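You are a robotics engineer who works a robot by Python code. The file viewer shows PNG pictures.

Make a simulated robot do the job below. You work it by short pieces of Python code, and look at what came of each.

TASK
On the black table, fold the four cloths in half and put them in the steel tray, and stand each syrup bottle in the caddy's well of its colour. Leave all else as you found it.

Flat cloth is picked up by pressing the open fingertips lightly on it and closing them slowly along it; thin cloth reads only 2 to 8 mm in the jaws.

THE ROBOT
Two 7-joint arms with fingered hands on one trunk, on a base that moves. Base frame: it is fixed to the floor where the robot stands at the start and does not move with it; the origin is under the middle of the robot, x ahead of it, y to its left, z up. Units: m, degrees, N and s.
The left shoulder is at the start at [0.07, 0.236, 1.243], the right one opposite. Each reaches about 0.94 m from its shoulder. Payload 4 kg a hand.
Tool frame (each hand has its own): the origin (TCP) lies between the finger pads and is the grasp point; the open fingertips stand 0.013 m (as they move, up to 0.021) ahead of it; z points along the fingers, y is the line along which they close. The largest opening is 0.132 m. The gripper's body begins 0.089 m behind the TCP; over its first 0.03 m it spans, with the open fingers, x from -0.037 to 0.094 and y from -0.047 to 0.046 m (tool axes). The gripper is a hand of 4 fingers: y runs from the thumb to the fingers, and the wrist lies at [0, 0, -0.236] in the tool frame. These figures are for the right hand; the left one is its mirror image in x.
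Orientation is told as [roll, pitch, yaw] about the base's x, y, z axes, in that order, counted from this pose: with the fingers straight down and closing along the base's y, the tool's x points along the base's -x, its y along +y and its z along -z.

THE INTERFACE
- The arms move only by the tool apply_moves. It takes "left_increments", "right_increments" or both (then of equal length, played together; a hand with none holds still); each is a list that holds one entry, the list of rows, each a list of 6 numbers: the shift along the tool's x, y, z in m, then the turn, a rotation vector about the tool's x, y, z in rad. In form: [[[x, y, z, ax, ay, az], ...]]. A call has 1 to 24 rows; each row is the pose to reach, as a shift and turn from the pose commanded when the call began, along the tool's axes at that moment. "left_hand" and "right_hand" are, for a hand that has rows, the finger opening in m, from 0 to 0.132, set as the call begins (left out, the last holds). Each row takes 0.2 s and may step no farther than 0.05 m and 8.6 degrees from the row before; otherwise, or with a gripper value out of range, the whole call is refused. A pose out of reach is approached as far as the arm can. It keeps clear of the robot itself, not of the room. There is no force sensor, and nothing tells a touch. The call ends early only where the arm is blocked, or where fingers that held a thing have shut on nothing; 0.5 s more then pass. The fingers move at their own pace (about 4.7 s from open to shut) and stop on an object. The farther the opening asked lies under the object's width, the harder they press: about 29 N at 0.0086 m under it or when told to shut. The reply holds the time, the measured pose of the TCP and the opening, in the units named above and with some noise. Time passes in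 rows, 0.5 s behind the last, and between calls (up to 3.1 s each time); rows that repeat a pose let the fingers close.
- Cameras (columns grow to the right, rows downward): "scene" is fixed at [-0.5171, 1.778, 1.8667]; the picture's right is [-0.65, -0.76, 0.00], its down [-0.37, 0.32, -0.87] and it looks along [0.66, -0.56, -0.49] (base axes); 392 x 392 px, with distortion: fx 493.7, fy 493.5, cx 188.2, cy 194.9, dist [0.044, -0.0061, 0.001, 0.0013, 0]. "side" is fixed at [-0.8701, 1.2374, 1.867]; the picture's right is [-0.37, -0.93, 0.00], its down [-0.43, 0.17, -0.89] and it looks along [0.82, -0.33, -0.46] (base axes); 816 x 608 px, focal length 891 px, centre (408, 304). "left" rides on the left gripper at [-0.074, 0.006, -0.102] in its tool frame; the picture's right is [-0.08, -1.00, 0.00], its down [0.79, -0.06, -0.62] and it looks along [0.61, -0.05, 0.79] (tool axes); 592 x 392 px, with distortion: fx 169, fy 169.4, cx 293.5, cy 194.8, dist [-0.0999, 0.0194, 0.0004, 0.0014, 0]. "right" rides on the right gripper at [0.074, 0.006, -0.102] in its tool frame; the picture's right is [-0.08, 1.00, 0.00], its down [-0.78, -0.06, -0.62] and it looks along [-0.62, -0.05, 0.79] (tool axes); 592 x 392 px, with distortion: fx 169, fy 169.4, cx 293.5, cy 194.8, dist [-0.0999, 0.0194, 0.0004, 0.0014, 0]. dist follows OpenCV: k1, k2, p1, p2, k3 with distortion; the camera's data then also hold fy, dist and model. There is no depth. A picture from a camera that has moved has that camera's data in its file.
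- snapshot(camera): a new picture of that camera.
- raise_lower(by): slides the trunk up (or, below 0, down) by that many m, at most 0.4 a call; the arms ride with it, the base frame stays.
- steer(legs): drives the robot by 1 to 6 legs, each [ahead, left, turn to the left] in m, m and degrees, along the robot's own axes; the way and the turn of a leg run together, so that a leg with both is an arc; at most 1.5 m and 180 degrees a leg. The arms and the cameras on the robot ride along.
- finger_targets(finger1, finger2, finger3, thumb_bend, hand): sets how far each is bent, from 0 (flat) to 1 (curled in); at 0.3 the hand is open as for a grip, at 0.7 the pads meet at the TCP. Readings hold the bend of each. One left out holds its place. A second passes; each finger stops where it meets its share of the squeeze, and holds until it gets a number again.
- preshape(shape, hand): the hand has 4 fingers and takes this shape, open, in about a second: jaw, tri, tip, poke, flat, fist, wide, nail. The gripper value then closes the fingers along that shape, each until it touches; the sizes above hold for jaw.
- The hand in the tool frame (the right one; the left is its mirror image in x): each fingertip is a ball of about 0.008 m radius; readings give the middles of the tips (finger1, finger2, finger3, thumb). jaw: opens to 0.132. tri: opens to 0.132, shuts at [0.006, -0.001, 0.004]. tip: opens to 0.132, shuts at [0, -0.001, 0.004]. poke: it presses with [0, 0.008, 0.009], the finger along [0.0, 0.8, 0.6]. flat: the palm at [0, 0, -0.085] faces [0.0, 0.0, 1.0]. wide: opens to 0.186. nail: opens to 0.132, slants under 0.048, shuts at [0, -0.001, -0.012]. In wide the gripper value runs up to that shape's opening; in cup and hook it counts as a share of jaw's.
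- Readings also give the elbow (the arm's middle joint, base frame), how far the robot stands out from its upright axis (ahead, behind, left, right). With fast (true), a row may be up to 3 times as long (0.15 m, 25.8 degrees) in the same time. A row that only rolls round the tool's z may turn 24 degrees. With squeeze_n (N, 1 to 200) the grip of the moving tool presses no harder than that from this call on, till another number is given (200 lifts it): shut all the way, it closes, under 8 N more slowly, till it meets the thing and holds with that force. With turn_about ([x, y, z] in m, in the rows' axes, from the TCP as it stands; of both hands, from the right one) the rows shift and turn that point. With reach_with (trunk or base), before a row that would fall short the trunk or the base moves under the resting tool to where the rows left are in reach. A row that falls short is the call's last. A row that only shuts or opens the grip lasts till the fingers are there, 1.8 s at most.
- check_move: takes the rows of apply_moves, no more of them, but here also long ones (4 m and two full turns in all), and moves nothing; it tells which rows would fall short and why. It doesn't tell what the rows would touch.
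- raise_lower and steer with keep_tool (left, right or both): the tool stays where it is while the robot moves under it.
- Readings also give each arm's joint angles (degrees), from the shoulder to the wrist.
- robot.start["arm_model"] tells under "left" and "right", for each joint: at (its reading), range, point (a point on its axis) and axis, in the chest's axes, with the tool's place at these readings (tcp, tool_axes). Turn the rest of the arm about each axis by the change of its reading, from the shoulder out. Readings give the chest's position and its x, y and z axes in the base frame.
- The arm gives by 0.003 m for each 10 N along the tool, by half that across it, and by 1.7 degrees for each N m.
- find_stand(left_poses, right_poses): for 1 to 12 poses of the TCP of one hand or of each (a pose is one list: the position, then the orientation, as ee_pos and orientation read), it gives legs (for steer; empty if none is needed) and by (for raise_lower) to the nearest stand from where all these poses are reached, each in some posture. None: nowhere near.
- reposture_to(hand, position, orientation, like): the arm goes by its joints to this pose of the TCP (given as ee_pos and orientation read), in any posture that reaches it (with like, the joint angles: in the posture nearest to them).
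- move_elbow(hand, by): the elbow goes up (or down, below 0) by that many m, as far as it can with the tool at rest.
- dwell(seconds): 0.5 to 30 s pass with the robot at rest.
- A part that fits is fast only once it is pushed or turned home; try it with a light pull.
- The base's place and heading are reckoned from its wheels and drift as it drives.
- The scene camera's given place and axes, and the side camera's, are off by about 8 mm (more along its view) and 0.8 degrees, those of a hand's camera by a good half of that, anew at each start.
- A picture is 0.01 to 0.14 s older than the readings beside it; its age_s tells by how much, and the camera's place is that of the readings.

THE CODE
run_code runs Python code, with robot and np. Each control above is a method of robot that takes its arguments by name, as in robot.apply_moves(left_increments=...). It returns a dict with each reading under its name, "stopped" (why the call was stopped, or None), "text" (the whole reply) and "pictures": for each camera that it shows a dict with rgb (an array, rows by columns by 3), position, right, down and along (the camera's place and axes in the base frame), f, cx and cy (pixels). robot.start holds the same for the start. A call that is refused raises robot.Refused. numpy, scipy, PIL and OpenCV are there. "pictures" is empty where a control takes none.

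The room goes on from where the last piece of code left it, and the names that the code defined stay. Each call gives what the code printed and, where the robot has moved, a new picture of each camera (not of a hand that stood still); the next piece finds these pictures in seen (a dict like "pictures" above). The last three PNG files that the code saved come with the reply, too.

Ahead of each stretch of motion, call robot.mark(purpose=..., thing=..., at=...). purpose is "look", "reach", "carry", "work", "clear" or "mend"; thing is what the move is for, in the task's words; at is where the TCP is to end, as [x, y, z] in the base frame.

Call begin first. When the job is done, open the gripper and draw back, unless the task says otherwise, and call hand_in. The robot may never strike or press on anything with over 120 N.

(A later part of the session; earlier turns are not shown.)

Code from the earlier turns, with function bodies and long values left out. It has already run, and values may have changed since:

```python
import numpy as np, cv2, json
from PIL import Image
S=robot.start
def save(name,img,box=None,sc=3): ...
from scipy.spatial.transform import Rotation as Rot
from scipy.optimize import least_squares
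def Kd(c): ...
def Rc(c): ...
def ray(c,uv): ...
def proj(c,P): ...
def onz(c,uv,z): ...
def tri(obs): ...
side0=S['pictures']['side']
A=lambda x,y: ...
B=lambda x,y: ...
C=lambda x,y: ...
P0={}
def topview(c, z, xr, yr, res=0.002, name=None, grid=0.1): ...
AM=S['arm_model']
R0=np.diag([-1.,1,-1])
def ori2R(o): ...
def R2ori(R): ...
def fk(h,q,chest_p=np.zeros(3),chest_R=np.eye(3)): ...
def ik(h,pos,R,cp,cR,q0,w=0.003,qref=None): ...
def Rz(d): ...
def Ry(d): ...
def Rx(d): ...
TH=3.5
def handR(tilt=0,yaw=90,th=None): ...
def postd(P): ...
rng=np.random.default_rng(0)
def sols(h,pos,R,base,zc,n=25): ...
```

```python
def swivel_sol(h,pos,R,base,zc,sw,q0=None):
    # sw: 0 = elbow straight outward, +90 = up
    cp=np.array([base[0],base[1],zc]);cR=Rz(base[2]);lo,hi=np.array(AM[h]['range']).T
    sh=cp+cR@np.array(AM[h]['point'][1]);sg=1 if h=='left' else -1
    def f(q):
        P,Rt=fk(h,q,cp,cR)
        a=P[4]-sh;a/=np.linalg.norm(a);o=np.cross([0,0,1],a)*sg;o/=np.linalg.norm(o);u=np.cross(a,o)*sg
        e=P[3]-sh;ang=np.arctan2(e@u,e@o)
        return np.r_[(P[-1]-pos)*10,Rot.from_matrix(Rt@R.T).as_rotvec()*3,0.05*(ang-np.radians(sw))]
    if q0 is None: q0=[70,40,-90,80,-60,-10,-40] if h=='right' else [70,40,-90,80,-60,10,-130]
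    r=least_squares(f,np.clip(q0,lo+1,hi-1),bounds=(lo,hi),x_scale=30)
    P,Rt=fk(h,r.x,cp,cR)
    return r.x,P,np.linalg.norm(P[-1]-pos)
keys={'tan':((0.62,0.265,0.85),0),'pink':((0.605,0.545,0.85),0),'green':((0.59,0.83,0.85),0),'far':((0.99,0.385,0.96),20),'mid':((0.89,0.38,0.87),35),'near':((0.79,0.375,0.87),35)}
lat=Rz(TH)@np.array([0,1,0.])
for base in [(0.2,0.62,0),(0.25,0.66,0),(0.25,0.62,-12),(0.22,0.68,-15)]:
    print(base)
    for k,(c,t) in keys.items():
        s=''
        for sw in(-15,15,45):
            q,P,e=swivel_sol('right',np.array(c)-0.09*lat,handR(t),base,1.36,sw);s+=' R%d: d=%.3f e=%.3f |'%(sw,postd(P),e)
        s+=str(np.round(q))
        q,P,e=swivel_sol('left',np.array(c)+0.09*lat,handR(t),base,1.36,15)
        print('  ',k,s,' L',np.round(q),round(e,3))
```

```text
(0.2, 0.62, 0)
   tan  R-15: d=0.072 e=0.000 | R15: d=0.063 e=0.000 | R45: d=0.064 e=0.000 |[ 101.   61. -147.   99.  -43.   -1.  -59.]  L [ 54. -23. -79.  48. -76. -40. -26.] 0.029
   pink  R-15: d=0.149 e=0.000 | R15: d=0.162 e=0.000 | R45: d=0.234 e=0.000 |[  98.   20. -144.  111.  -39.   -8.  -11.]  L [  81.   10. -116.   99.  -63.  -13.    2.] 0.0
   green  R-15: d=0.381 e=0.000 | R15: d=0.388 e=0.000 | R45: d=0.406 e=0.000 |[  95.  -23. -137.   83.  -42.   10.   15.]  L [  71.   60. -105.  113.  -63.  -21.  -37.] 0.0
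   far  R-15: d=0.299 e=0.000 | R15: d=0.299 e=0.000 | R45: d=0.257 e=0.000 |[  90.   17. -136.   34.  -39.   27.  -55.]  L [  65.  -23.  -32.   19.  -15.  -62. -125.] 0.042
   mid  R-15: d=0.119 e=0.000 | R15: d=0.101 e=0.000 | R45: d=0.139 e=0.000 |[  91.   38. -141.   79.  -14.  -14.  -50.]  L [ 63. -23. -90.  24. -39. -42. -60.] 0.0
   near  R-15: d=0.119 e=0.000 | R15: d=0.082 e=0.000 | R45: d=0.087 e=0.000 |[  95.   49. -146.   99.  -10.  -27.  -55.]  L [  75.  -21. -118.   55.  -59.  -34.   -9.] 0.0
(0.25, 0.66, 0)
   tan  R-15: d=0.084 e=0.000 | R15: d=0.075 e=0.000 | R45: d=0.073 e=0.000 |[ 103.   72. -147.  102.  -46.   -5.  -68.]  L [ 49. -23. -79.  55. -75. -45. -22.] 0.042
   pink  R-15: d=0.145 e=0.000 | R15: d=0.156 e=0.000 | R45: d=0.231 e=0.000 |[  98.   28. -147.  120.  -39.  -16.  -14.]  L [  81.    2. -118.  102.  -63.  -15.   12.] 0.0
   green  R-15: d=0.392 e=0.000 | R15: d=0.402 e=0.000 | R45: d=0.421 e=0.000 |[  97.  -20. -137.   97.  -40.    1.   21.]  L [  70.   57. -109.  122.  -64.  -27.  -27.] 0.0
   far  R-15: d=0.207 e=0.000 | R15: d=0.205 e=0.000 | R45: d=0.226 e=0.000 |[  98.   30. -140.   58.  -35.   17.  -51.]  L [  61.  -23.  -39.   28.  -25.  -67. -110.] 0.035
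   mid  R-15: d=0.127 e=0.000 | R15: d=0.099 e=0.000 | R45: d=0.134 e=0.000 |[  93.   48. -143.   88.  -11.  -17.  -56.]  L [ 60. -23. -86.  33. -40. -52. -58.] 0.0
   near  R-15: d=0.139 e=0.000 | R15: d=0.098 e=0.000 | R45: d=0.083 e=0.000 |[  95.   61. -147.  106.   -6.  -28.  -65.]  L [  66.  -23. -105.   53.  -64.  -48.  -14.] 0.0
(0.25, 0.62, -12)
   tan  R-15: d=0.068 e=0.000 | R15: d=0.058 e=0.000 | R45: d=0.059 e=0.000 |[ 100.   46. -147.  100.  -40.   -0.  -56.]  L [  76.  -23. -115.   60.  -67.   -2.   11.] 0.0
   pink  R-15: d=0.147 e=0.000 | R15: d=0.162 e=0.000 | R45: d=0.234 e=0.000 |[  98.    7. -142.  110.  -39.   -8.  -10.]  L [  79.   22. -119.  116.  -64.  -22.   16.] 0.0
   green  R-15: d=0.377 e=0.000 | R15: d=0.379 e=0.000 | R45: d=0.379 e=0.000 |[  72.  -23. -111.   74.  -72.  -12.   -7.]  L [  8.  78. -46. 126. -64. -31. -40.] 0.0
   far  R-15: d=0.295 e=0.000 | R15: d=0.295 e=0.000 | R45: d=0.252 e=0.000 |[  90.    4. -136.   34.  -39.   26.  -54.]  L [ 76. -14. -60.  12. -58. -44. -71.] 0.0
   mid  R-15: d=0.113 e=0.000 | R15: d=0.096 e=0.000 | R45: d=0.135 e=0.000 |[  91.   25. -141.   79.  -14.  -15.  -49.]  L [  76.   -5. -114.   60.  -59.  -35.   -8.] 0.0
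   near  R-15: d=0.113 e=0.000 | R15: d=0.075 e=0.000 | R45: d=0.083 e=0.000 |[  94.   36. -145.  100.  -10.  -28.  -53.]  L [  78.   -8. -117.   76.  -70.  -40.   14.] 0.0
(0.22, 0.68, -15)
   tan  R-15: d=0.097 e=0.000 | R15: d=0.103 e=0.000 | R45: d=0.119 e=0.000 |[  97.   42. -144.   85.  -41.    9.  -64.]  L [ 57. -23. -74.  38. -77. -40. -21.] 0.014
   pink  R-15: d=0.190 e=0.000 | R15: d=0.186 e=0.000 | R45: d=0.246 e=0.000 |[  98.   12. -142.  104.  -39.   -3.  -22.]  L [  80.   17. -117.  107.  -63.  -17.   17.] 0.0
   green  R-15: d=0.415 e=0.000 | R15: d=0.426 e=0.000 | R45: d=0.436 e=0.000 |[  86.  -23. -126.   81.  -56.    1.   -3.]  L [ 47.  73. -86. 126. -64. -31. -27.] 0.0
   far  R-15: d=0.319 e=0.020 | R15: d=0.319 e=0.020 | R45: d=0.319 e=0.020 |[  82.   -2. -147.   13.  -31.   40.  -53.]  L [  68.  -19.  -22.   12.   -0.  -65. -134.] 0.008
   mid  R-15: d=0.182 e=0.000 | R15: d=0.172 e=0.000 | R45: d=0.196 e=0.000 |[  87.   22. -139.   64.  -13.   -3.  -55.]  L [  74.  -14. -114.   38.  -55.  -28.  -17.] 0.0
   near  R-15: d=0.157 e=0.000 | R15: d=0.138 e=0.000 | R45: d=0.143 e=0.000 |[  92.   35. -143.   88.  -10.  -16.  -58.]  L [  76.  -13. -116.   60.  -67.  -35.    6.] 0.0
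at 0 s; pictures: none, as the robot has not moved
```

```python
for base,zc in [((0.2,0.45,0),1.42),((0.15,0.47,0),1.42),((0.22,0.47,0),1.36)]:
    print(base,zc)
    for k,(c,t) in keys.items():
        print('  ',k)
        for sw in(-80,-55,-30):
            q,P,e=swivel_sol('right',np.array(c)-0.09*lat,handR(t,-90),base,zc,sw,q0=[30,10,-10,70,-10,-70,0]);print('     R%d: d=%.3f e=%.3f'%(sw,postd(P),e),np.round(q),P[3].round(2))
        for sw in(-30,10):
            q,P,e=swivel_sol('left',np.array(c)+0.09*lat,handR(t),base,zc,sw,q0=[70,40,-90,80,-60,-10,-40])
            print('     L',np.round(q),round(e,3),P[3].round(2))
```

```text
(0.2, 0.45, 0) 1.42
   tan
     R-80: d=0.133 e=0.000 [ -2.   7.  -9. 100.  46. -99. -39.] [0.28 0.18 1.07]
     R-55: d=0.133 e=0.000 [   5.   15.  -24.   93.   84. -106.  -63.] [0.33 0.13 1.09]
     R-30: d=0.133 e=0.000 [   5.   16.  -24.   93.   84. -106.  -63.] [0.33 0.13 1.09]
     L [ 50.  -5. -82.  64. -80. -40. -25.] 0.0 [0.54 0.63 1.21]
     L [  71.   -9. -116.   70.  -62.  -10.   -5.] 0.0 [0.58 0.6  1.3 ]
   pink
     R-80: d=0.258 e=0.000 [ 11.  -2. -51.  86.  59. -99. -12.] [0.35 0.25 1.08]
     R-55: d=0.250 e=0.000 [  17.   -3.  -57.   79.   84. -102.  -31.] [0.38 0.26 1.09]
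     R-30: d=0.250 e=0.000 [  17.   -3.  -57.   79.   84. -102.  -31.] [0.38 0.26 1.09]
     L [ 34.  37. -61.  98. -84. -42. -40.] 0.0 [0.44 0.87 1.19]
     L [  65.   39. -107.  102.  -61.  -25.  -27.] 0.0 [0.53 0.88 1.29]
   green
     R-80: d=0.292 e=0.039 [ 23. -23. -55.  55. -28. -78.  83.] [0.4  0.37 1.14]
     R-55: d=0.292 e=0.039 [ 23. -23. -55.  55. -28. -78.  83.] [0.41 0.37 1.14]
     R-30: d=0.292 e=0.039 [ 23. -23. -55.  55. -28. -78.  83.] [0.41 0.37 1.14]
     L [  1.  48.  -3.  85. -84. -42. -92.] 0.0 [0.3  0.94 1.19]
     L [ 26.  69. -56.  90. -62. -19. -77.] 0.0 [0.35 1.   1.3 ]
   far
     R-80: d=0.179 e=0.000 [ 55.  -1. -12.  31. -17. -64.  23.] [0.57 0.23 1.25]
     R-55: d=0.177 e=0.000 [ 66.   0. -32.  13. -37. -48.  49.] [0.6  0.23 1.31]
     R-30: d=0.176 e=0.000 [ 66.   0. -33.  13. -38. -47.  50.] [0.6  0.23 1.31]
     L [  63.  -16.  -17.   12.   -0.  -57. -153.] 0.003 [0.58 0.58 1.3 ]
     L [  63.  -16.  -17.   12.   -0.  -57. -153.] 0.003 [0.58 0.58 1.3 ]
   mid
     R-80: d=0.175 e=0.000 [ 19.   3. -15.  71.  -1. -54.  13.] [0.41 0.2  1.1 ]
     R-55: d=0.108 e=0.000 [ 26.  16. -34.  70. -16. -52.  46.] [0.44 0.13 1.13]
     R-30: d=0.051 e=0.000 [ 39.  25. -58.  69. -25. -45.  76.] [0.49 0.09 1.18]
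     L [ 46.   9. -71.  59. -23. -54. -87.] 0.0 [0.53 0.71 1.19]
     L [  68.    4. -110.   56.  -38.  -36.  -41.] 0.0 [0.59 0.68 1.28]
   near
     R-80: d=0.187 e=0.000 [  2.   6. -16.  92.   3. -59.  11.] [0.31 0.18 1.08]
     R-55: d=0.123 e=0.000 [ 10.  21. -31.  92. -10. -58.  43.] [0.35 0.1  1.1 ]
     R-30: d=0.060 e=0.000 [ 24.  34. -53.  92. -20. -54.  74.] [0.41 0.04 1.15]
     L [ 39.  17. -75.  82. -21. -67. -82.] 0.0 [0.49 0.76 1.16]
     L [  68.    9. -114.   79.  -45.  -49.  -25.] 0.0 [0.59 0.71 1.28]
(0.15, 0.47, 0) 1.42
   tan
     R-80: d=0.133 e=0.000 [  8.   6.  -8.  88.  56. -99. -52.] [0.29 0.2  1.08]
     R-55: d=0.133 e=0.000 [  13.   10.  -17.   81.   84. -103.  -73.] [0.33 0.18 1.09]
     R-30: d=0.133 e=0.000 [  13.   10.  -17.   81.   84. -103.  -73.] [0.33 0.18 1.09]
     L [ 54. -12. -80.  46. -75. -37. -37.] 0.0 [0.49 0.6  1.23]
     L [  70.  -15. -115.   53.  -63.   -4.  -15.] 0.0 [0.52 0.59 1.29]
   pink
     R-80: d=0.310 e=0.000 [ 17.  -8. -44.  73.  77. -96. -36.] [0.34 0.3  1.1 ]
     R-55: d=0.310 e=0.000 [ 17.  -8. -44.  73.  77. -96. -36.] [0.34 0.3  1.1 ]
     R-30: d=0.310 e=0.000 [ 17.  -8. -44.  73.  77. -96. -37.] [0.34 0.3  1.1 ]
     L [ 39.  31. -61.  87. -84. -42. -44.] 0.0 [0.43 0.86 1.19]
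     L [  68.   32. -107.   92.  -62.  -19.  -29.] 0.0 [0.5  0.86 1.3 ]
   green
     R-80: d=0.334 e=0.038 [ 30. -23. -51.  48. -35. -74.  86.] [0.39 0.39 1.16]
     R-55: d=0.334 e=0.038 [ 30. -23. -51.  48. -36. -74.  86.] [0.39 0.39 1.16]
     R-30: d=0.334 e=0.038 [ 30. -23. -51.  48. -36. -74.  86.] [0.39 0.39 1.16]
     L [ 13.  46. -14.  78. -83. -42. -91.] 0.0 [0.3  0.95 1.19]
     L [ 44.  64. -74.  84. -62. -15. -73.] 0.0 [0.35 1.   1.3 ]
   far
     R-80: d=0.211 e=0.023 [ 64.  -4.  -3.  12.  -0. -54.   2.] [0.54 0.26 1.3 ]
     R-55: d=0.211 e=0.023 [ 64.  -4.  -3.  12.  -0. -54.   2.] [0.54 0.26 1.3 ]
     R-30: d=0.211 e=0.023 [ 64.  -4.  -3.  12.  -1. -54.   2.] [0.54 0.26 1.3 ]
     L [  64.  -16.  -17.   12.   -0.  -54. -153.] 0.041 [0.53 0.6  1.3 ]
     L [  64.  -16.  -17.   12.   -0.  -54. -153.] 0.041 [0.53 0.6  1.3 ]
   mid
     R-80: d=0.192 e=0.000 [ 29.   2. -12.  56.  -5. -49.  13.] [0.41 0.22 1.13]
     R-55: d=0.140 e=0.000 [ 35.  13. -33.  55. -18. -45.  44.] [0.43 0.17 1.15]
     R-30: d=0.101 e=0.000 [ 45.  21. -58.  54. -26. -37.  72.] [0.47 0.14 1.2 ]
     L [ 52.  -2. -72.  37. -22. -44. -91.] 0.0 [0.5  0.66 1.22]
     L [  65.   -8. -110.   31.  -35.  -24.  -49.] 0.0 [0.52 0.63 1.27]
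   near
     R-80: d=0.196 e=0.000 [ 10.   5. -12.  83.  -3. -57.  13.] [0.31 0.21 1.08]
     R-55: d=0.139 e=0.000 [ 17.  20. -29.  82. -16. -54.  44.] [0.34 0.13 1.11]
     R-30: d=0.087 e=0.000 [ 30.  32. -52.  82. -24. -49.  74.] [0.39 0.07 1.16]
     L [ 44.  11. -75.  69. -23. -61. -82.] 0.0 [0.46 0.74 1.18]
     L [  68.    4. -112.   66.  -42.  -42.  -31.] 0.0 [0.54 0.7  1.28]
(0.22, 0.47, 0) 1.36
   tan
     R-80: d=0.133 e=0.000 [  -7.    7.   -0.  113.   23. -108.  -24.] [0.28 0.19 1.01]
     R-55: d=0.132 e=0.000 [   1.   25.  -23.  109.   69. -115.  -45.] [0.32 0.1  1.04]
     R-30: d=0.131 e=0.000 [   1.   25.  -24.  109.   70. -115.  -46.] [0.32 0.1  1.04]
     L [ 61.  -7. -91.  74. -84. -28.  -7.] 0.0 [0.59 0.63 1.2 ]
     L [  77.  -10. -113.   79.  -67.   -8.    4.] 0.0 [0.61 0.61 1.28]
   pink
     R-80: d=0.246 e=0.000 [   6.    4.  -45.  104.   25. -107.   17.] [0.35 0.23 1.02]
     R-55: d=0.178 e=0.000 [  21.   10.  -67.   99.   70. -115.   -7.] [0.42 0.2  1.04]
     R-30: d=0.178 e=0.000 [  21.   10.  -67.   99.   70. -115.   -7.] [0.43 0.2  1.04]
     L [ 53.  40. -82. 111. -84. -31. -19.] 0.0 [0.52 0.9  1.19]
     L [  73.   38. -109.  113.  -68.  -23.  -14.] 0.0 [0.56 0.9  1.27]
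   green
     R-80: d=0.291 e=0.027 [ 16. -23. -56.  69.  -4. -93.  59.] [0.39 0.39 1.07]
     R-55: d=0.291 e=0.027 [ 16. -23. -56.  69.  -4. -93.  59.] [0.39 0.39 1.07]
     R-30: d=0.291 e=0.027 [ 16. -23. -56.  69.  -4. -93.  59.] [0.39 0.39 1.07]
     L [  0.  63. -13. 102. -84. -29. -73.] 0.0 [0.32 1.01 1.2 ]
     L [ 26.  76. -53. 105. -67. -18. -67.] 0.0 [0.35 1.03 1.27]
   far
     R-80: d=0.172 e=0.000 [ 51.   3. -10.  48. -40. -76.  42.] [0.58 0.22 1.17]
     R-55: d=0.145 e=0.000 [ 63.  10. -34.  37. -61. -55.  73.] [0.61 0.19 1.23]
     R-30: d=0.145 e=0.000 [ 72.  12. -60.  33. -65. -34.  90.] [0.62 0.19 1.27]
     L [ 74. -12. -49.  12. -50. -48. -94.] 0.0 [0.61 0.61 1.29]
     L [ 74. -12. -49.  12. -50. -48. -94.] 0.0 [0.61 0.61 1.29]
   mid
     R-80: d=0.178 e=0.000 [ 15.   5. -12.  86.  -7. -65.  16.] [0.41 0.21 1.03]
     R-55: d=0.096 e=0.000 [ 24.  21. -28.  84. -29. -60.  55.] [0.45 0.12 1.07]
     R-30: d=0.029 e=0.000 [ 39.  32. -53.  83. -38. -50.  85.] [0.49 0.07 1.13]
     L [ 50.  11. -71.  70. -39. -62. -72.] 0.0 [0.56 0.74 1.15]
     L [  74.    5. -109.   68.  -49.  -39.  -29.] 0.0 [0.62 0.71 1.26]
   near
     R-80: d=0.189 e=0.000 [ -1.   7. -12. 105.  -3. -68.  13.] [0.31 0.2  1.01]
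     R-55: d=0.115 e=0.000 [  7.  25. -23. 104. -26. -66.  53.] [0.35 0.1  1.04]
     R-30: d=0.048 e=0.000 [ 23.  39. -46. 104. -36. -59.  86.] [0.42 0.03 1.11]
     L [ 46.  15. -74.  89. -54. -72. -51.] 0.0 [0.54 0.77 1.13]
     L [  75.    7. -112.   88.  -60.  -48.   -9.] 0.0 [0.62 0.72 1.26]
at 0 s; pictures: none, as the robot has not moved
```

```python
import itertools,time
t0=time.time()
res=[]
keys2={'tan':((0.62,0.265,0.85),0),'pink':((0.605,0.545,0.85),0),'far':((0.98,0.41,0.95),25),'near':((0.80,0.39,0.87),35)}
for bx,by,hd in [(0.22,0.68,-25),(0.26,0.68,-20),(0.26,0.72,-20),(0.26,0.72,-30),(0.30,0.72,-25),(0.30,0.76,-25),(0.30,0.76,-35),(0.26,0.76,-30),(0.30,0.80,-30)]:
    base=(bx,by,hd);s=''
    for k,(c,t) in keys2.items():
        ds=[];es=[]
        for sw in(0,30):
            q,P,e=swivel_sol('right',np.array(c)-0.09*lat,handR(t),base,1.34,sw);ds.append(postd(P));es.append(e)
        ql,P,e=swivel_sol('left',np.array(c)+0.09*lat,handR(t),base,1.34,10,q0=[70,20,-100,80,-60,-10,-20])
        s+=' | %s d=%.3f eR=%.3f j2=%d j4=%d; eL=%.3f j2=%d j4=%d'%(k,min(ds),max(es),q[1],q[3],e,ql[1],ql[3])
    print(base,s)
print(time.time()-t0)
```

```text
(0.22, 0.68, -25)  | tan d=0.111 eR=0.000 j2=32 j4=74; eL=0.000 j2=-15 j4=54 | pink d=0.203 eR=0.000 j2=8 j4=96; eL=0.000 j2=30 j4=116 | far d=0.328 eR=0.026 j2=-13 j4=12; eL=0.000 j2=6 j4=41 | near d=0.167 eR=0.000 j2=24 j4=79; eL=0.000 j2=4 j4=75
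(0.26, 0.68, -20)  | tan d=0.096 eR=0.000 j2=46 j4=89; eL=0.000 j2=-22 j4=52 | pink d=0.168 eR=0.000 j2=16 j4=108; eL=0.000 j2=21 j4=117 | far d=0.288 eR=0.000 j2=1 j4=30; eL=0.000 j2=1 j4=46 | near d=0.126 eR=0.000 j2=37 j4=92; eL=0.000 j2=-4 j4=75
(0.26, 0.72, -20)  | tan d=0.112 eR=0.000 j2=48 j4=83; eL=0.016 j2=-22 j4=42 | pink d=0.188 eR=0.000 j2=22 j4=108; eL=0.000 j2=14 j4=111 | far d=0.335 eR=0.000 j2=-1 j4=16; eL=0.000 j2=-9 j4=28 | near d=0.158 eR=0.000 j2=40 j4=89; eL=0.000 j2=-10 j4=65
(0.26, 0.72, -30)  | tan d=0.118 eR=0.000 j2=32 j4=72; eL=0.000 j2=-17 j4=53 | pink d=0.215 eR=0.000 j2=10 j4=100; eL=0.000 j2=25 j4=118 | far d=0.344 eR=0.019 j2=-14 j4=13; eL=0.000 j2=11 j4=53 | near d=0.186 eR=0.000 j2=25 j4=80; eL=0.000 j2=1 j4=76
(0.3, 0.72, -25)  | tan d=0.111 eR=0.000 j2=46 j4=86; eL=0.003 j2=-22 j4=45 | pink d=0.180 eR=0.000 j2=19 j4=112; eL=0.000 j2=15 j4=118 | far d=0.288 eR=0.000 j2=3 j4=38; eL=0.000 j2=4 j4=56 | near d=0.151 eR=0.000 j2=38 j4=93; eL=0.000 j2=-7 j4=74
(0.3, 0.76, -25)  | tan d=0.116 eR=0.000 j2=47 j4=79; eL=0.021 j2=-22 j4=43 | pink d=0.207 eR=0.000 j2=25 j4=111; eL=0.000 j2=9 j4=112 | far d=0.326 eR=0.000 j2=3 j4=29; eL=0.000 j2=-4 j4=41 | near d=0.183 eR=0.000 j2=41 j4=89; eL=0.000 j2=-13 j4=64
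(0.3, 0.76, -35)  | tan d=0.119 eR=0.000 j2=30 j4=68; eL=0.000 j2=-19 j4=48 | pink d=0.236 eR=0.000 j2=13 j4=103; eL=0.000 j2=19 j4=119 | far d=0.358 eR=0.015 j2=-15 j4=13; eL=0.000 j2=14 j4=60 | near d=0.206 eR=0.000 j2=26 j4=79; eL=0.000 j2=-2 j4=75
(0.26, 0.76, -30)  | tan d=0.120 eR=0.000 j2=32 j4=64; eL=0.006 j2=-22 j4=29 | pink d=0.242 eR=0.000 j2=15 j4=99; eL=0.000 j2=19 j4=112 | far d=0.355 eR=0.026 j2=-11 j4=12; eL=0.000 j2=2 j4=38 | near d=0.209 eR=0.000 j2=27 j4=75; eL=0.000 j2=-4 j4=65
(0.3, 0.8, -30)  | tan d=0.120 eR=0.000 j2=38 j4=65; eL=0.025 j2=-22 j4=37 | pink d=0.251 eR=0.000 j2=24 j4=105; eL=0.000 j2=9 j4=109 | far d=0.371 eR=0.008 j2=-7 j4=11; eL=0.000 j2=-4 j4=35 | near d=0.220 eR=0.000 j2=35 j4=80; eL=0.000 j2=-13 j4=57
3.8952085971832275
at 0 s; pictures: none, as the robot has not moved
```

```python
LOG=[]
def show(r,keys=None):
    global last
    last=r
    if r.get('pictures'): LOG.append(r)
    ks=keys or ['clock','left_ee_pos','left_orientation','left_grip_width','left_joint angles','left_elbow','right_ee_pos','right_orientation','right_grip_width','right_joint angles','right_elbow','robot x, y, heading','chest position']
    if r.get('stopped'): print('STOPPED',r['stopped'])
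    for k in ks:
        if k in r: print(k,r[k])
robot.mark(purpose='reach',thing='pink cloth',at=[0.61,0.46,0.95])
r=robot.raise_lower(by=0.10)
r=robot.steer(legs=[[0,0.5,0]])
print(r['text']);last=r;LOG.append(r)
```

```text
clock: 5.5
left_ee_pos: [0.2625, 1.1116, 1.1118]
left_orientation: [-0.7, 0.0, 0.2]
left_grip_width: 0.1319
left_shape: jaw
left_bend: [0.3, 0.3, 0.3, 0.3]
left_fingertips: [[-0.0226, 0.0749, 0.0049], [-0.0003, 0.0744, 0.005], [0.023, 0.0734, 0.0051], [0.001, -0.0759, 0.0033]]
left_joint angles: [5.8, 143.0, -51.6, 117.3, -31.6, 31.8, -163.8]
left_elbow: [0.064, 0.968, 1.6051]
right_ee_pos: [0.4149, 0.4733, 1.032]
right_orientation: [-0.2, 0.1, -0.4]
right_grip_width: 0.1319
right_shape: jaw
right_bend: [0.3, 0.3, 0.3, 0.3]
right_fingertips: [[0.0229, 0.0739, 0.0049], [0.0004, 0.0745, 0.0051], [-0.0232, 0.074, 0.0045], [0.0002, -0.0755, 0.0044]]
right_joint angles: [107.1, 16.1, -108.0, 117.0, -71.0, 8.7, 100.2]
right_elbow: [0.4009, 0.2001, 1.4331]
trunk travel left (down, up): [-0.821, 0.119]
robot x, y, heading: [-0.003, 0.5053, 0.1]
stands out: [0.47, 0.29, 0.69, 0.37]
chest position: [0.0047, 0.5067, 1.3414]
chest axes: [[1.0, -0.0003, -0.0026], [0.0003, 1.0, -0.0026], [0.0026, 0.0026, 1.0]]
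at 6 s; pictures: scene, right, left, side
```

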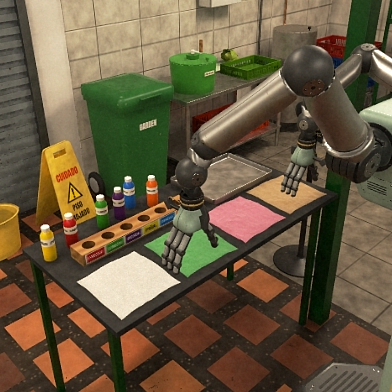

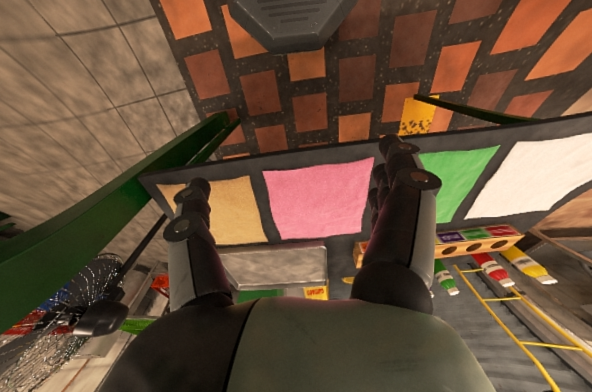

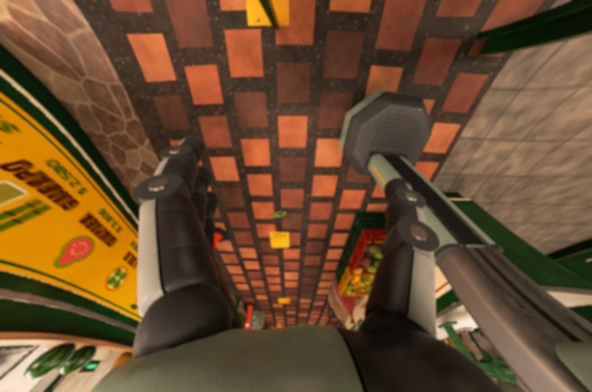

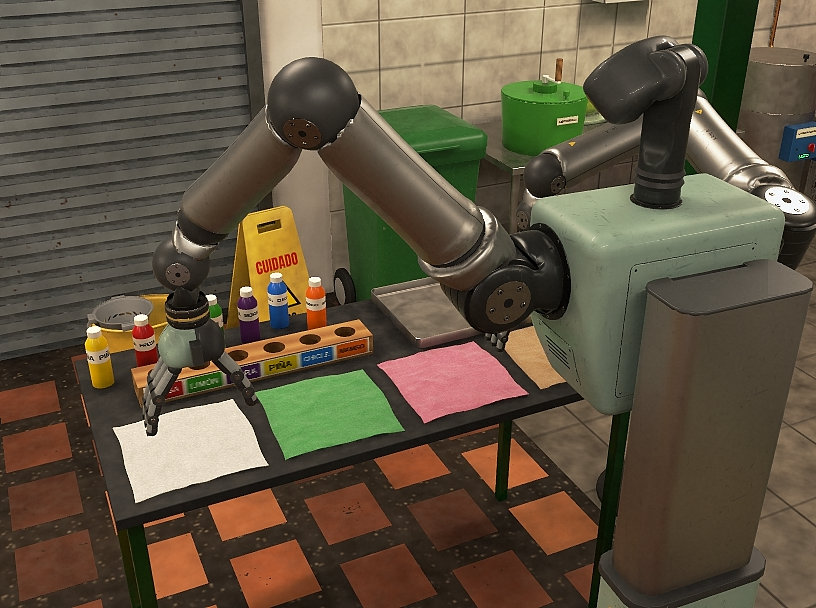

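```python
def leg_to(x,y,hd,r=None):
    r=r or last
    x0,y0,h0=r['robot x, y, heading'];d=Rz(-h0)[:2,:2]@np.array([x-x0,y-y0]);th=np.radians(hd-h0)
    if abs(th)>1e-4:
        V=np.array([[np.sin(th)/th,-(1-np.cos(th))/th],[(1-np.cos(th))/th,np.sin(th)/th]]);d=np.linalg.solve(V,d)
    return [float(d[0]),float(d[1]),float(hd-h0)]
lg=leg_to(0.28,0.71,-26);print(lg)
r=robot.steer(legs=[lg]);show(r)
```

```text
[0.23192887576637267, 0.265201188211222, -26.1]
clock 8.3
left_ee_pos [0.7855, 1.1408, 1.1115]
left_orientation [-0.7, 0.1, -25.5]
left_grip_width 0.1319
left_joint angles [5.8, 142.9, -51.6, 117.3, -31.6, 31.7, -163.8]
left_elbow [0.5437, 1.097, 1.6051]
right_ee_pos [0.6461, 0.499, 1.0318]
right_orientation [-0.2, 0.2, -26.1]
right_grip_width 0.1319
right_joint angles [107.1, 16.1, -108.0, 117.0, -71.0, 8.8, 100.1]
right_elbow [0.5141, 0.2589, 1.4329]
robot x, y, heading [0.2847, 0.7063, -25.7]
chest position [0.291, 0.7068, 1.3412]
at 8 s; pictures: scene, right, left, side
```

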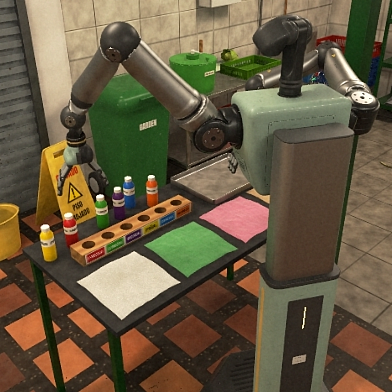

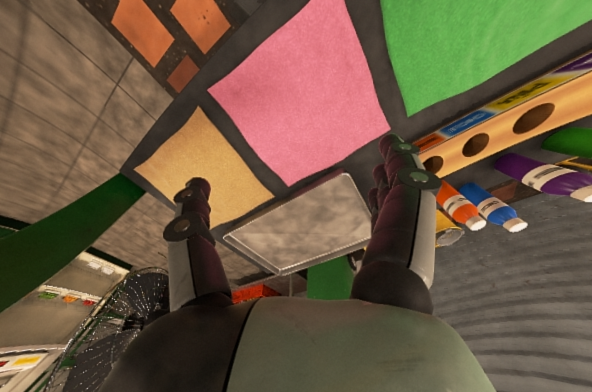

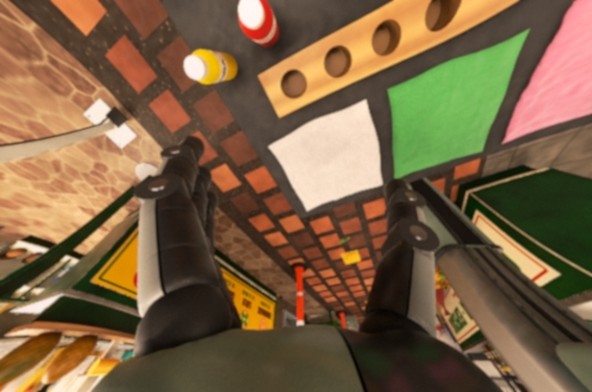

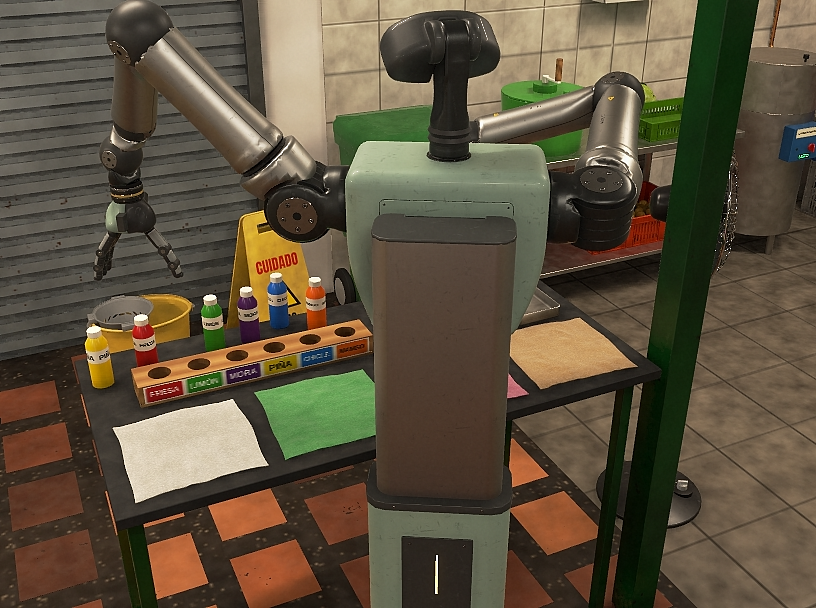

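```python
p1=LOG[0]['pictures'];p2=LOG[1]['pictures']
save('a.png',p2['right']['rgb'],(110,0,592,300),3)
save('b.png',p1['right']['rgb'],(130,110,592,310),3)
save('c.png',p2['left']['rgb'],(160,0,592,230),3)
```

```text
Traceback (most recent call last):
  File "code11", line 2, in <module>
    p1=LOG[0]['pictures'];p2=LOG[1]['pictures']
                             ~~~^^^
IndexError: list index out of range
at 8 s; pictures: none, as the robot has not moved
```

```python
print(len(LOG),LOG[0]['pictures'].keys(),seen.keys())
p2=dict(seen)
print({k:v for k,v in p2['right'].items() if k!='rgb'})
save('a.png',p2['right']['rgb'],(110,0,592,300),3)
save('c.png',p2['left']['rgb'],(160,0,592,230),3)
import os;print(os.listdir('.'))
```

```text
1 dict_keys([]) dict_keys(['scene', 'right', 'left', 'side'])
{'position': array([0.5837, 0.5364, 1.1332]), 'right': array([ 0.5091,  0.8606, -0.0036]), 'down': array([ 0.6805, -0.3999,  0.614 ]), 'along': array([ 0.5271, -0.3151, -0.7893]), 'f': 169.0, 'cx': 293.5, 'cy': 194.8, 'fy': 169.4, 'dist': array([-0.0999,  0.0194,  0.0004,  0.0014,  0.    ]), 'model': 'radial', 'age_s': 0.054}
['now.json', '.link', '.new', 'a.png', '.mark', 'c.png', '.shown', 'printed.txt', 'pics', 'b.png']
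at 8 s; pictures: a.png, c.png
```

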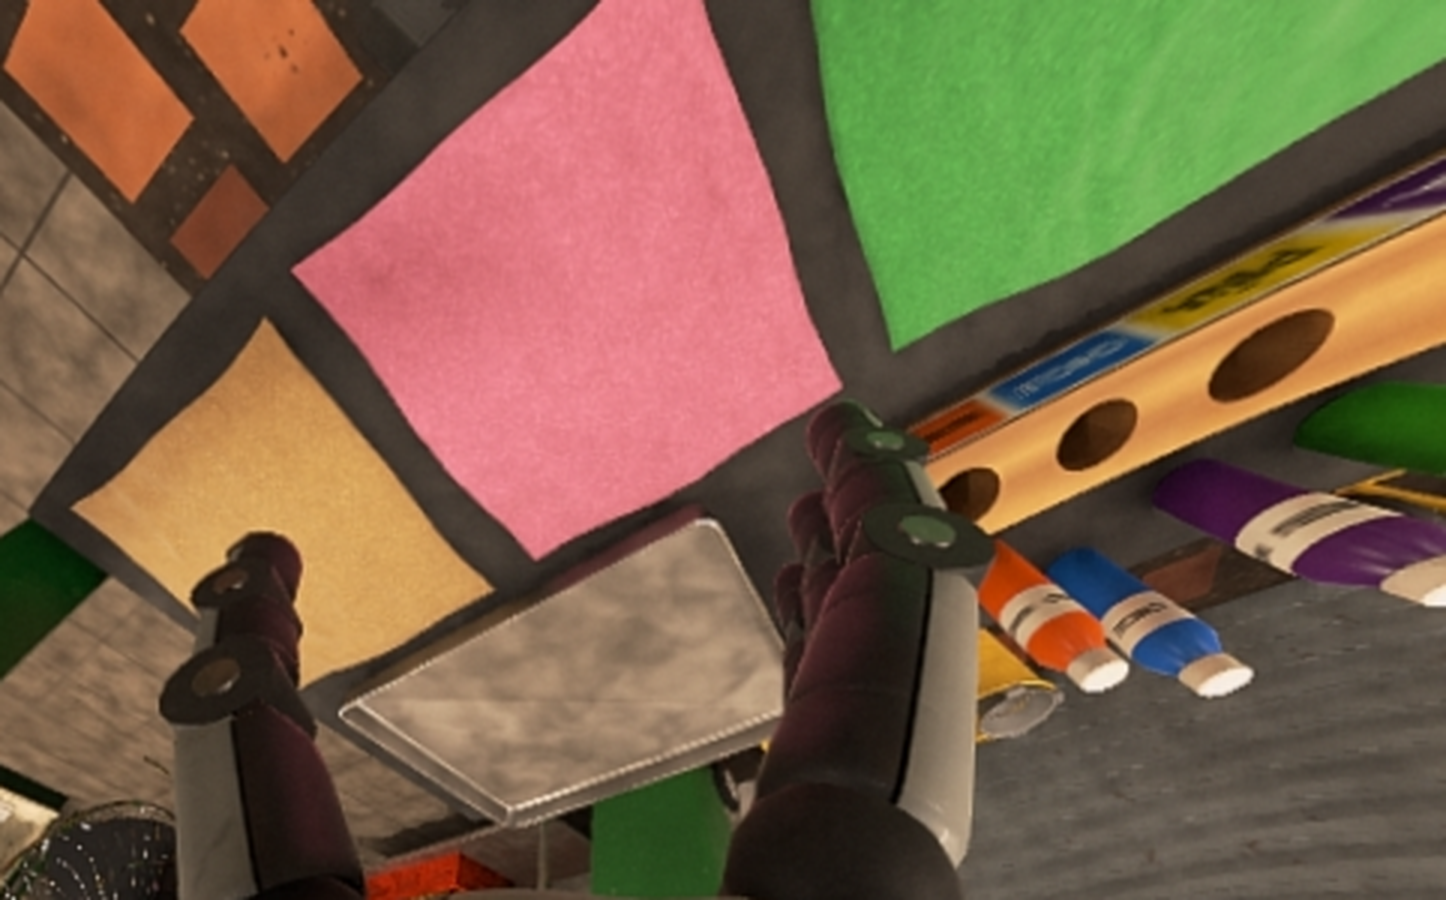

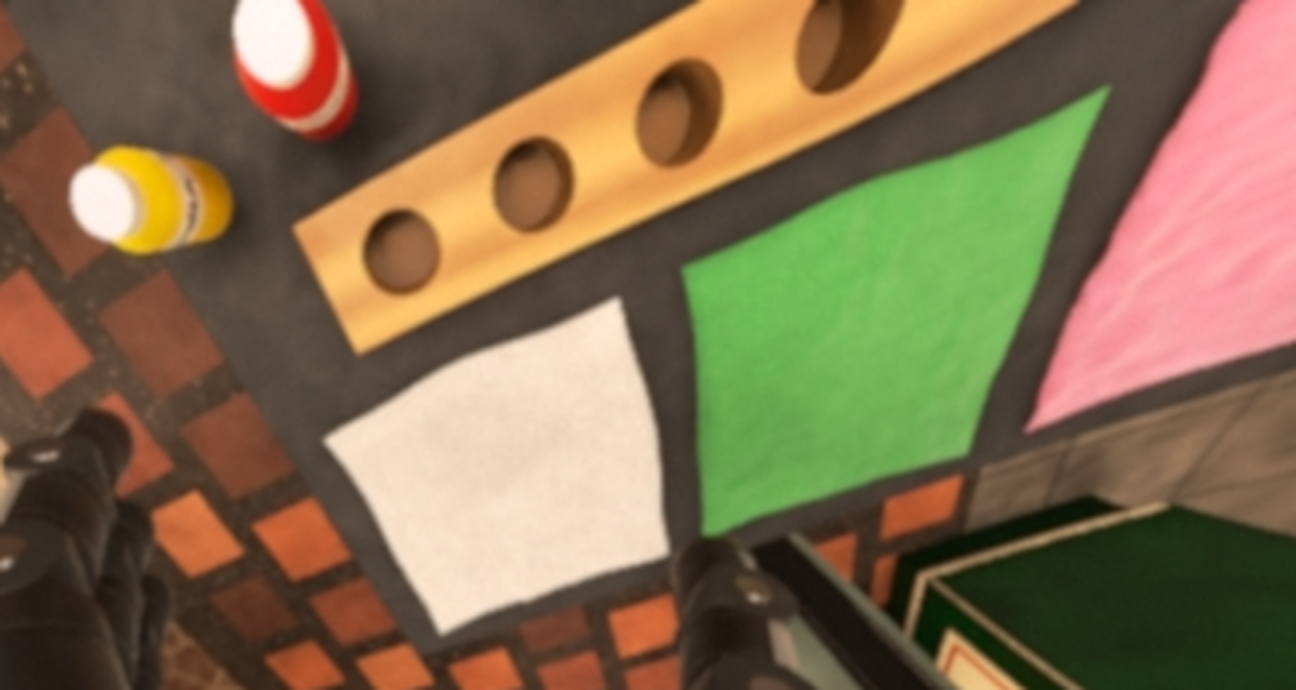

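```python
D=lambda x,y:(110+x/3-.5,y/3-.5)
E=lambda x,y:(160+x/3-.5,y/3-.5)
obsR2={'p_nr':D(291,270),'p_fr':D(536,562),'p_fl':D(843,387),'g_fr':D(894,353),'t_nl':D(265,316),'t_nr':D(70,509),'t_fl':D(496,591),'well4':D(1271,356),'well5':D(1098,434),'orange':D(1103,677),'blue':D(1225,682),'tray_nl':D(712,519),'tray_nr':D(340,712),'tray_fr':D(510,824)}
obsL2={'w_fl':E(323,440),'w_fr':E(619,296),'w_nr':E(670,554),'w_nl':E(441,636),'g_fl':E(681,268),'g_fr':E(1111,85),'g_nr':E(968,456),'g_nl':E(703,538),'p_nl':E(1027,433),'well1':E(401,251),'well2':E(533,183),'well3':E(679,112),'cad_fl':E(292,228),'cad_nl':E(359,355),'yellow':E(102,203)}
for nm,o,c in(('R',obsR2,p2['right']),('L',obsL2,p2['left'])):
    for k,uv in o.items():
        z=0.888 if k[:4] in('well','cad_') else 0.863 if k[:4]=='tray' else 0.84 if k[1]=='_' else 0.972
        print(nm,k,onz(c,uv,z),P0.get(k))
print(sorted(os.listdir('pics')))
```

```text
R p_nr [0.5329 0.4079 0.84  ] [0.4897 0.4199 0.8389]
R p_fr [0.7554 0.4205 0.84  ] None
R p_fl [0.7393 0.6393 0.84  ] [0.7119 0.6785 0.8415]
R g_fr [0.734  0.6704 0.84  ] [0.7077 0.712  0.8396]
R t_nl [0.5408 0.3791 0.84  ] None
R t_nr [0.5441 0.1567 0.84  ] None
R t_fl [0.7626 0.3812 0.84  ] None
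R well4 [0.8032 0.8183 0.888 ] [0.7908 0.8859 0.8871]
R well5 [0.8072 0.7457 0.888 ] [0.7963 0.8037 0.8867]
R orange [0.8905 0.6914 0.972 ] [0.9178 0.7527 0.9686]
R blue [0.9342 0.7549 0.972 ] [0.969  0.8305 0.9703]
R tray_nl [0.7692 0.5403 0.863 ] [0.7497 0.5649 0.8609]
R tray_nr [0.7898 0.2001 0.863 ] [0.7751 0.1791 0.8615]
R tray_fr [1.026  0.2197 0.863 ] None
L w_fl [0.7346 1.2223 0.84  ] [0.6643 1.2426 0.8518]
L w_fr [0.7562 0.9929 0.84  ] [0.6939 0.9997 0.8416]
L w_nr [0.523  0.9742 0.84  ] [0.4516 0.9849 0.8428]
L w_nl [0.5043 1.2036 0.84  ] [0.4338 1.2261 0.8424]
L g_fl [0.76   0.9505 0.84  ] [0.694  0.9559 0.8457]
L g_fr [0.768  0.7156 0.84  ] [0.7077 0.712  0.8396]
L g_nr [0.5321 0.7091 0.84  ] [0.4681 0.7082 0.8354]
L g_nl [0.5301 0.9437 0.84  ] [0.462  0.9508 0.8374]
L p_nl [0.5379 0.664  0.84  ] [0.4743 0.6635 0.8372]
L well1 [0.8342 1.12   0.888 ] [0.7718 1.1328 0.8893]
L well2 [0.84   1.0437 0.888 ] [0.7769 1.0513 0.8895]
L well3 [0.8456 0.9663 0.888 ] [0.7846 0.9688 0.8882]
L cad_fl [0.8668 1.1708 0.888 ] [0.8034 1.1859 0.8911]
L cad_nl [0.7912 1.164  0.888 ] [0.7151 1.1828 0.8984]
L yellow [0.9023 1.2227 0.972 ] [0.8464 1.2436 0.9762]
['000_left.json', '000_left.png', '000_right.json', '000_right.png', '000_scene.json', '000_scene.png', '000_side.json', '000_side.png', '001_left.json', '001_left.png', '001_right.json', '001_right.png', '001_scene.json', '001_scene.png', '001_side.json', '001_side.png', '004_left.json', '004_left.png', '004_right.json', '004_right.png', '004_scene.json', '004_scene.png', '004_side.json', '004_side.png', '007_left.json', '007_left.png', '007_right.json', '007_right.png', '007_scene.json', '007_scene.png', '007_side.json', '007_side.png', '009_left.json', '009_left.png', '009_right.json', '009_right.png', '009_scene.json',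 '009_scene.png', '009_side.json', '009_side.png']
at 8 s; pictures: none, as the robot has not moved
```

```python
def loadpic(n,cam):
    j=json.load(open(f'pics/{n:03d}_{cam}.json'));j['rgb']=np.array(Image.open(f'pics/{n:03d}_{cam}.png').convert('RGB'));return j
for n in(0,1,4,7,9):
    j=loadpic(n,'right');print(n,{k:v for k,v in j.items() if k!='rgb'})
p1={c:loadpic(7,c) for c in('left','right','side','scene')}
save('a.png',p1['right']['rgb'],(130,100,592,310),3)
save('b.png',S['pictures']['right']['rgb'],(330,130,592,330),5)
```

```text
0 {'position': [0.3404, -0.0258, 1.0337], 'right': [0.0864, 0.9963, -0.001], 'down': [0.7851, -0.0675, 0.6157], 'along': [0.6133, -0.054, -0.7879], 'f': 169.0, 'cx': 293.5, 'cy': 194.8, 'fy': 169.4, 'dist': [-0.0999, 0.0194, 0.0004, 0.0014, 0], 'model': 'radial', 'age_s': 0.05}
1 {'position': [0.3404, -0.0258, 1.0337], 'right': [0.0864, 0.9963, -0.001], 'down': [0.7851, -0.0675, 0.6157], 'along': [0.6133, -0.054, -0.7879], 'f': 169.0, 'cx': 293.5, 'cy': 194.8, 'fy': 169.4, 'dist': [-0.0999, 0.0194, 0.0004, 0.0014, 0], 'model': 'radial', 'age_s': 0.05}
4 {'position': [0.3404, -0.0258, 1.0337], 'right': [0.0864, 0.9963, -0.001], 'down': [0.7851, -0.0675, 0.6157], 'along': [0.6133, -0.054, -0.7879], 'f': 169.0, 'cx': 293.5, 'cy': 194.8, 'fy': 169.4, 'dist': [-0.0999, 0.0194, 0.0004, 0.0014, 0], 'model': 'radial', 'age_s': 0.05}
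7 {'position': [0.3421, 0.4794, 1.1336], 'right': [0.0865, 0.9963, -0.0032], 'down': [0.7858, -0.0662, 0.615], 'along': [0.6124, -0.0558, -0.7886], 'f': 169.0, 'cx': 293.5, 'cy': 194.8, 'fy': 169.4, 'dist': [-0.0999, 0.0194, 0.0004, 0.0014, 0], 'model': 'radial', 'age_s': 0.035}
9 {'position': [0.5837, 0.5364, 1.1332], 'right': [0.5091, 0.8606, -0.0036], 'down': [0.6805, -0.3999, 0.614], 'along': [0.5271, -0.3151, -0.7893], 'f': 169.0, 'cx': 293.5, 'cy': 194.8, 'fy': 169.4, 'dist': [-0.0999, 0.0194, 0.0004, 0.0014, 0], 'model': 'radial', 'age_s': 0.054}
at 8 s; pictures: a.png, b.png
```

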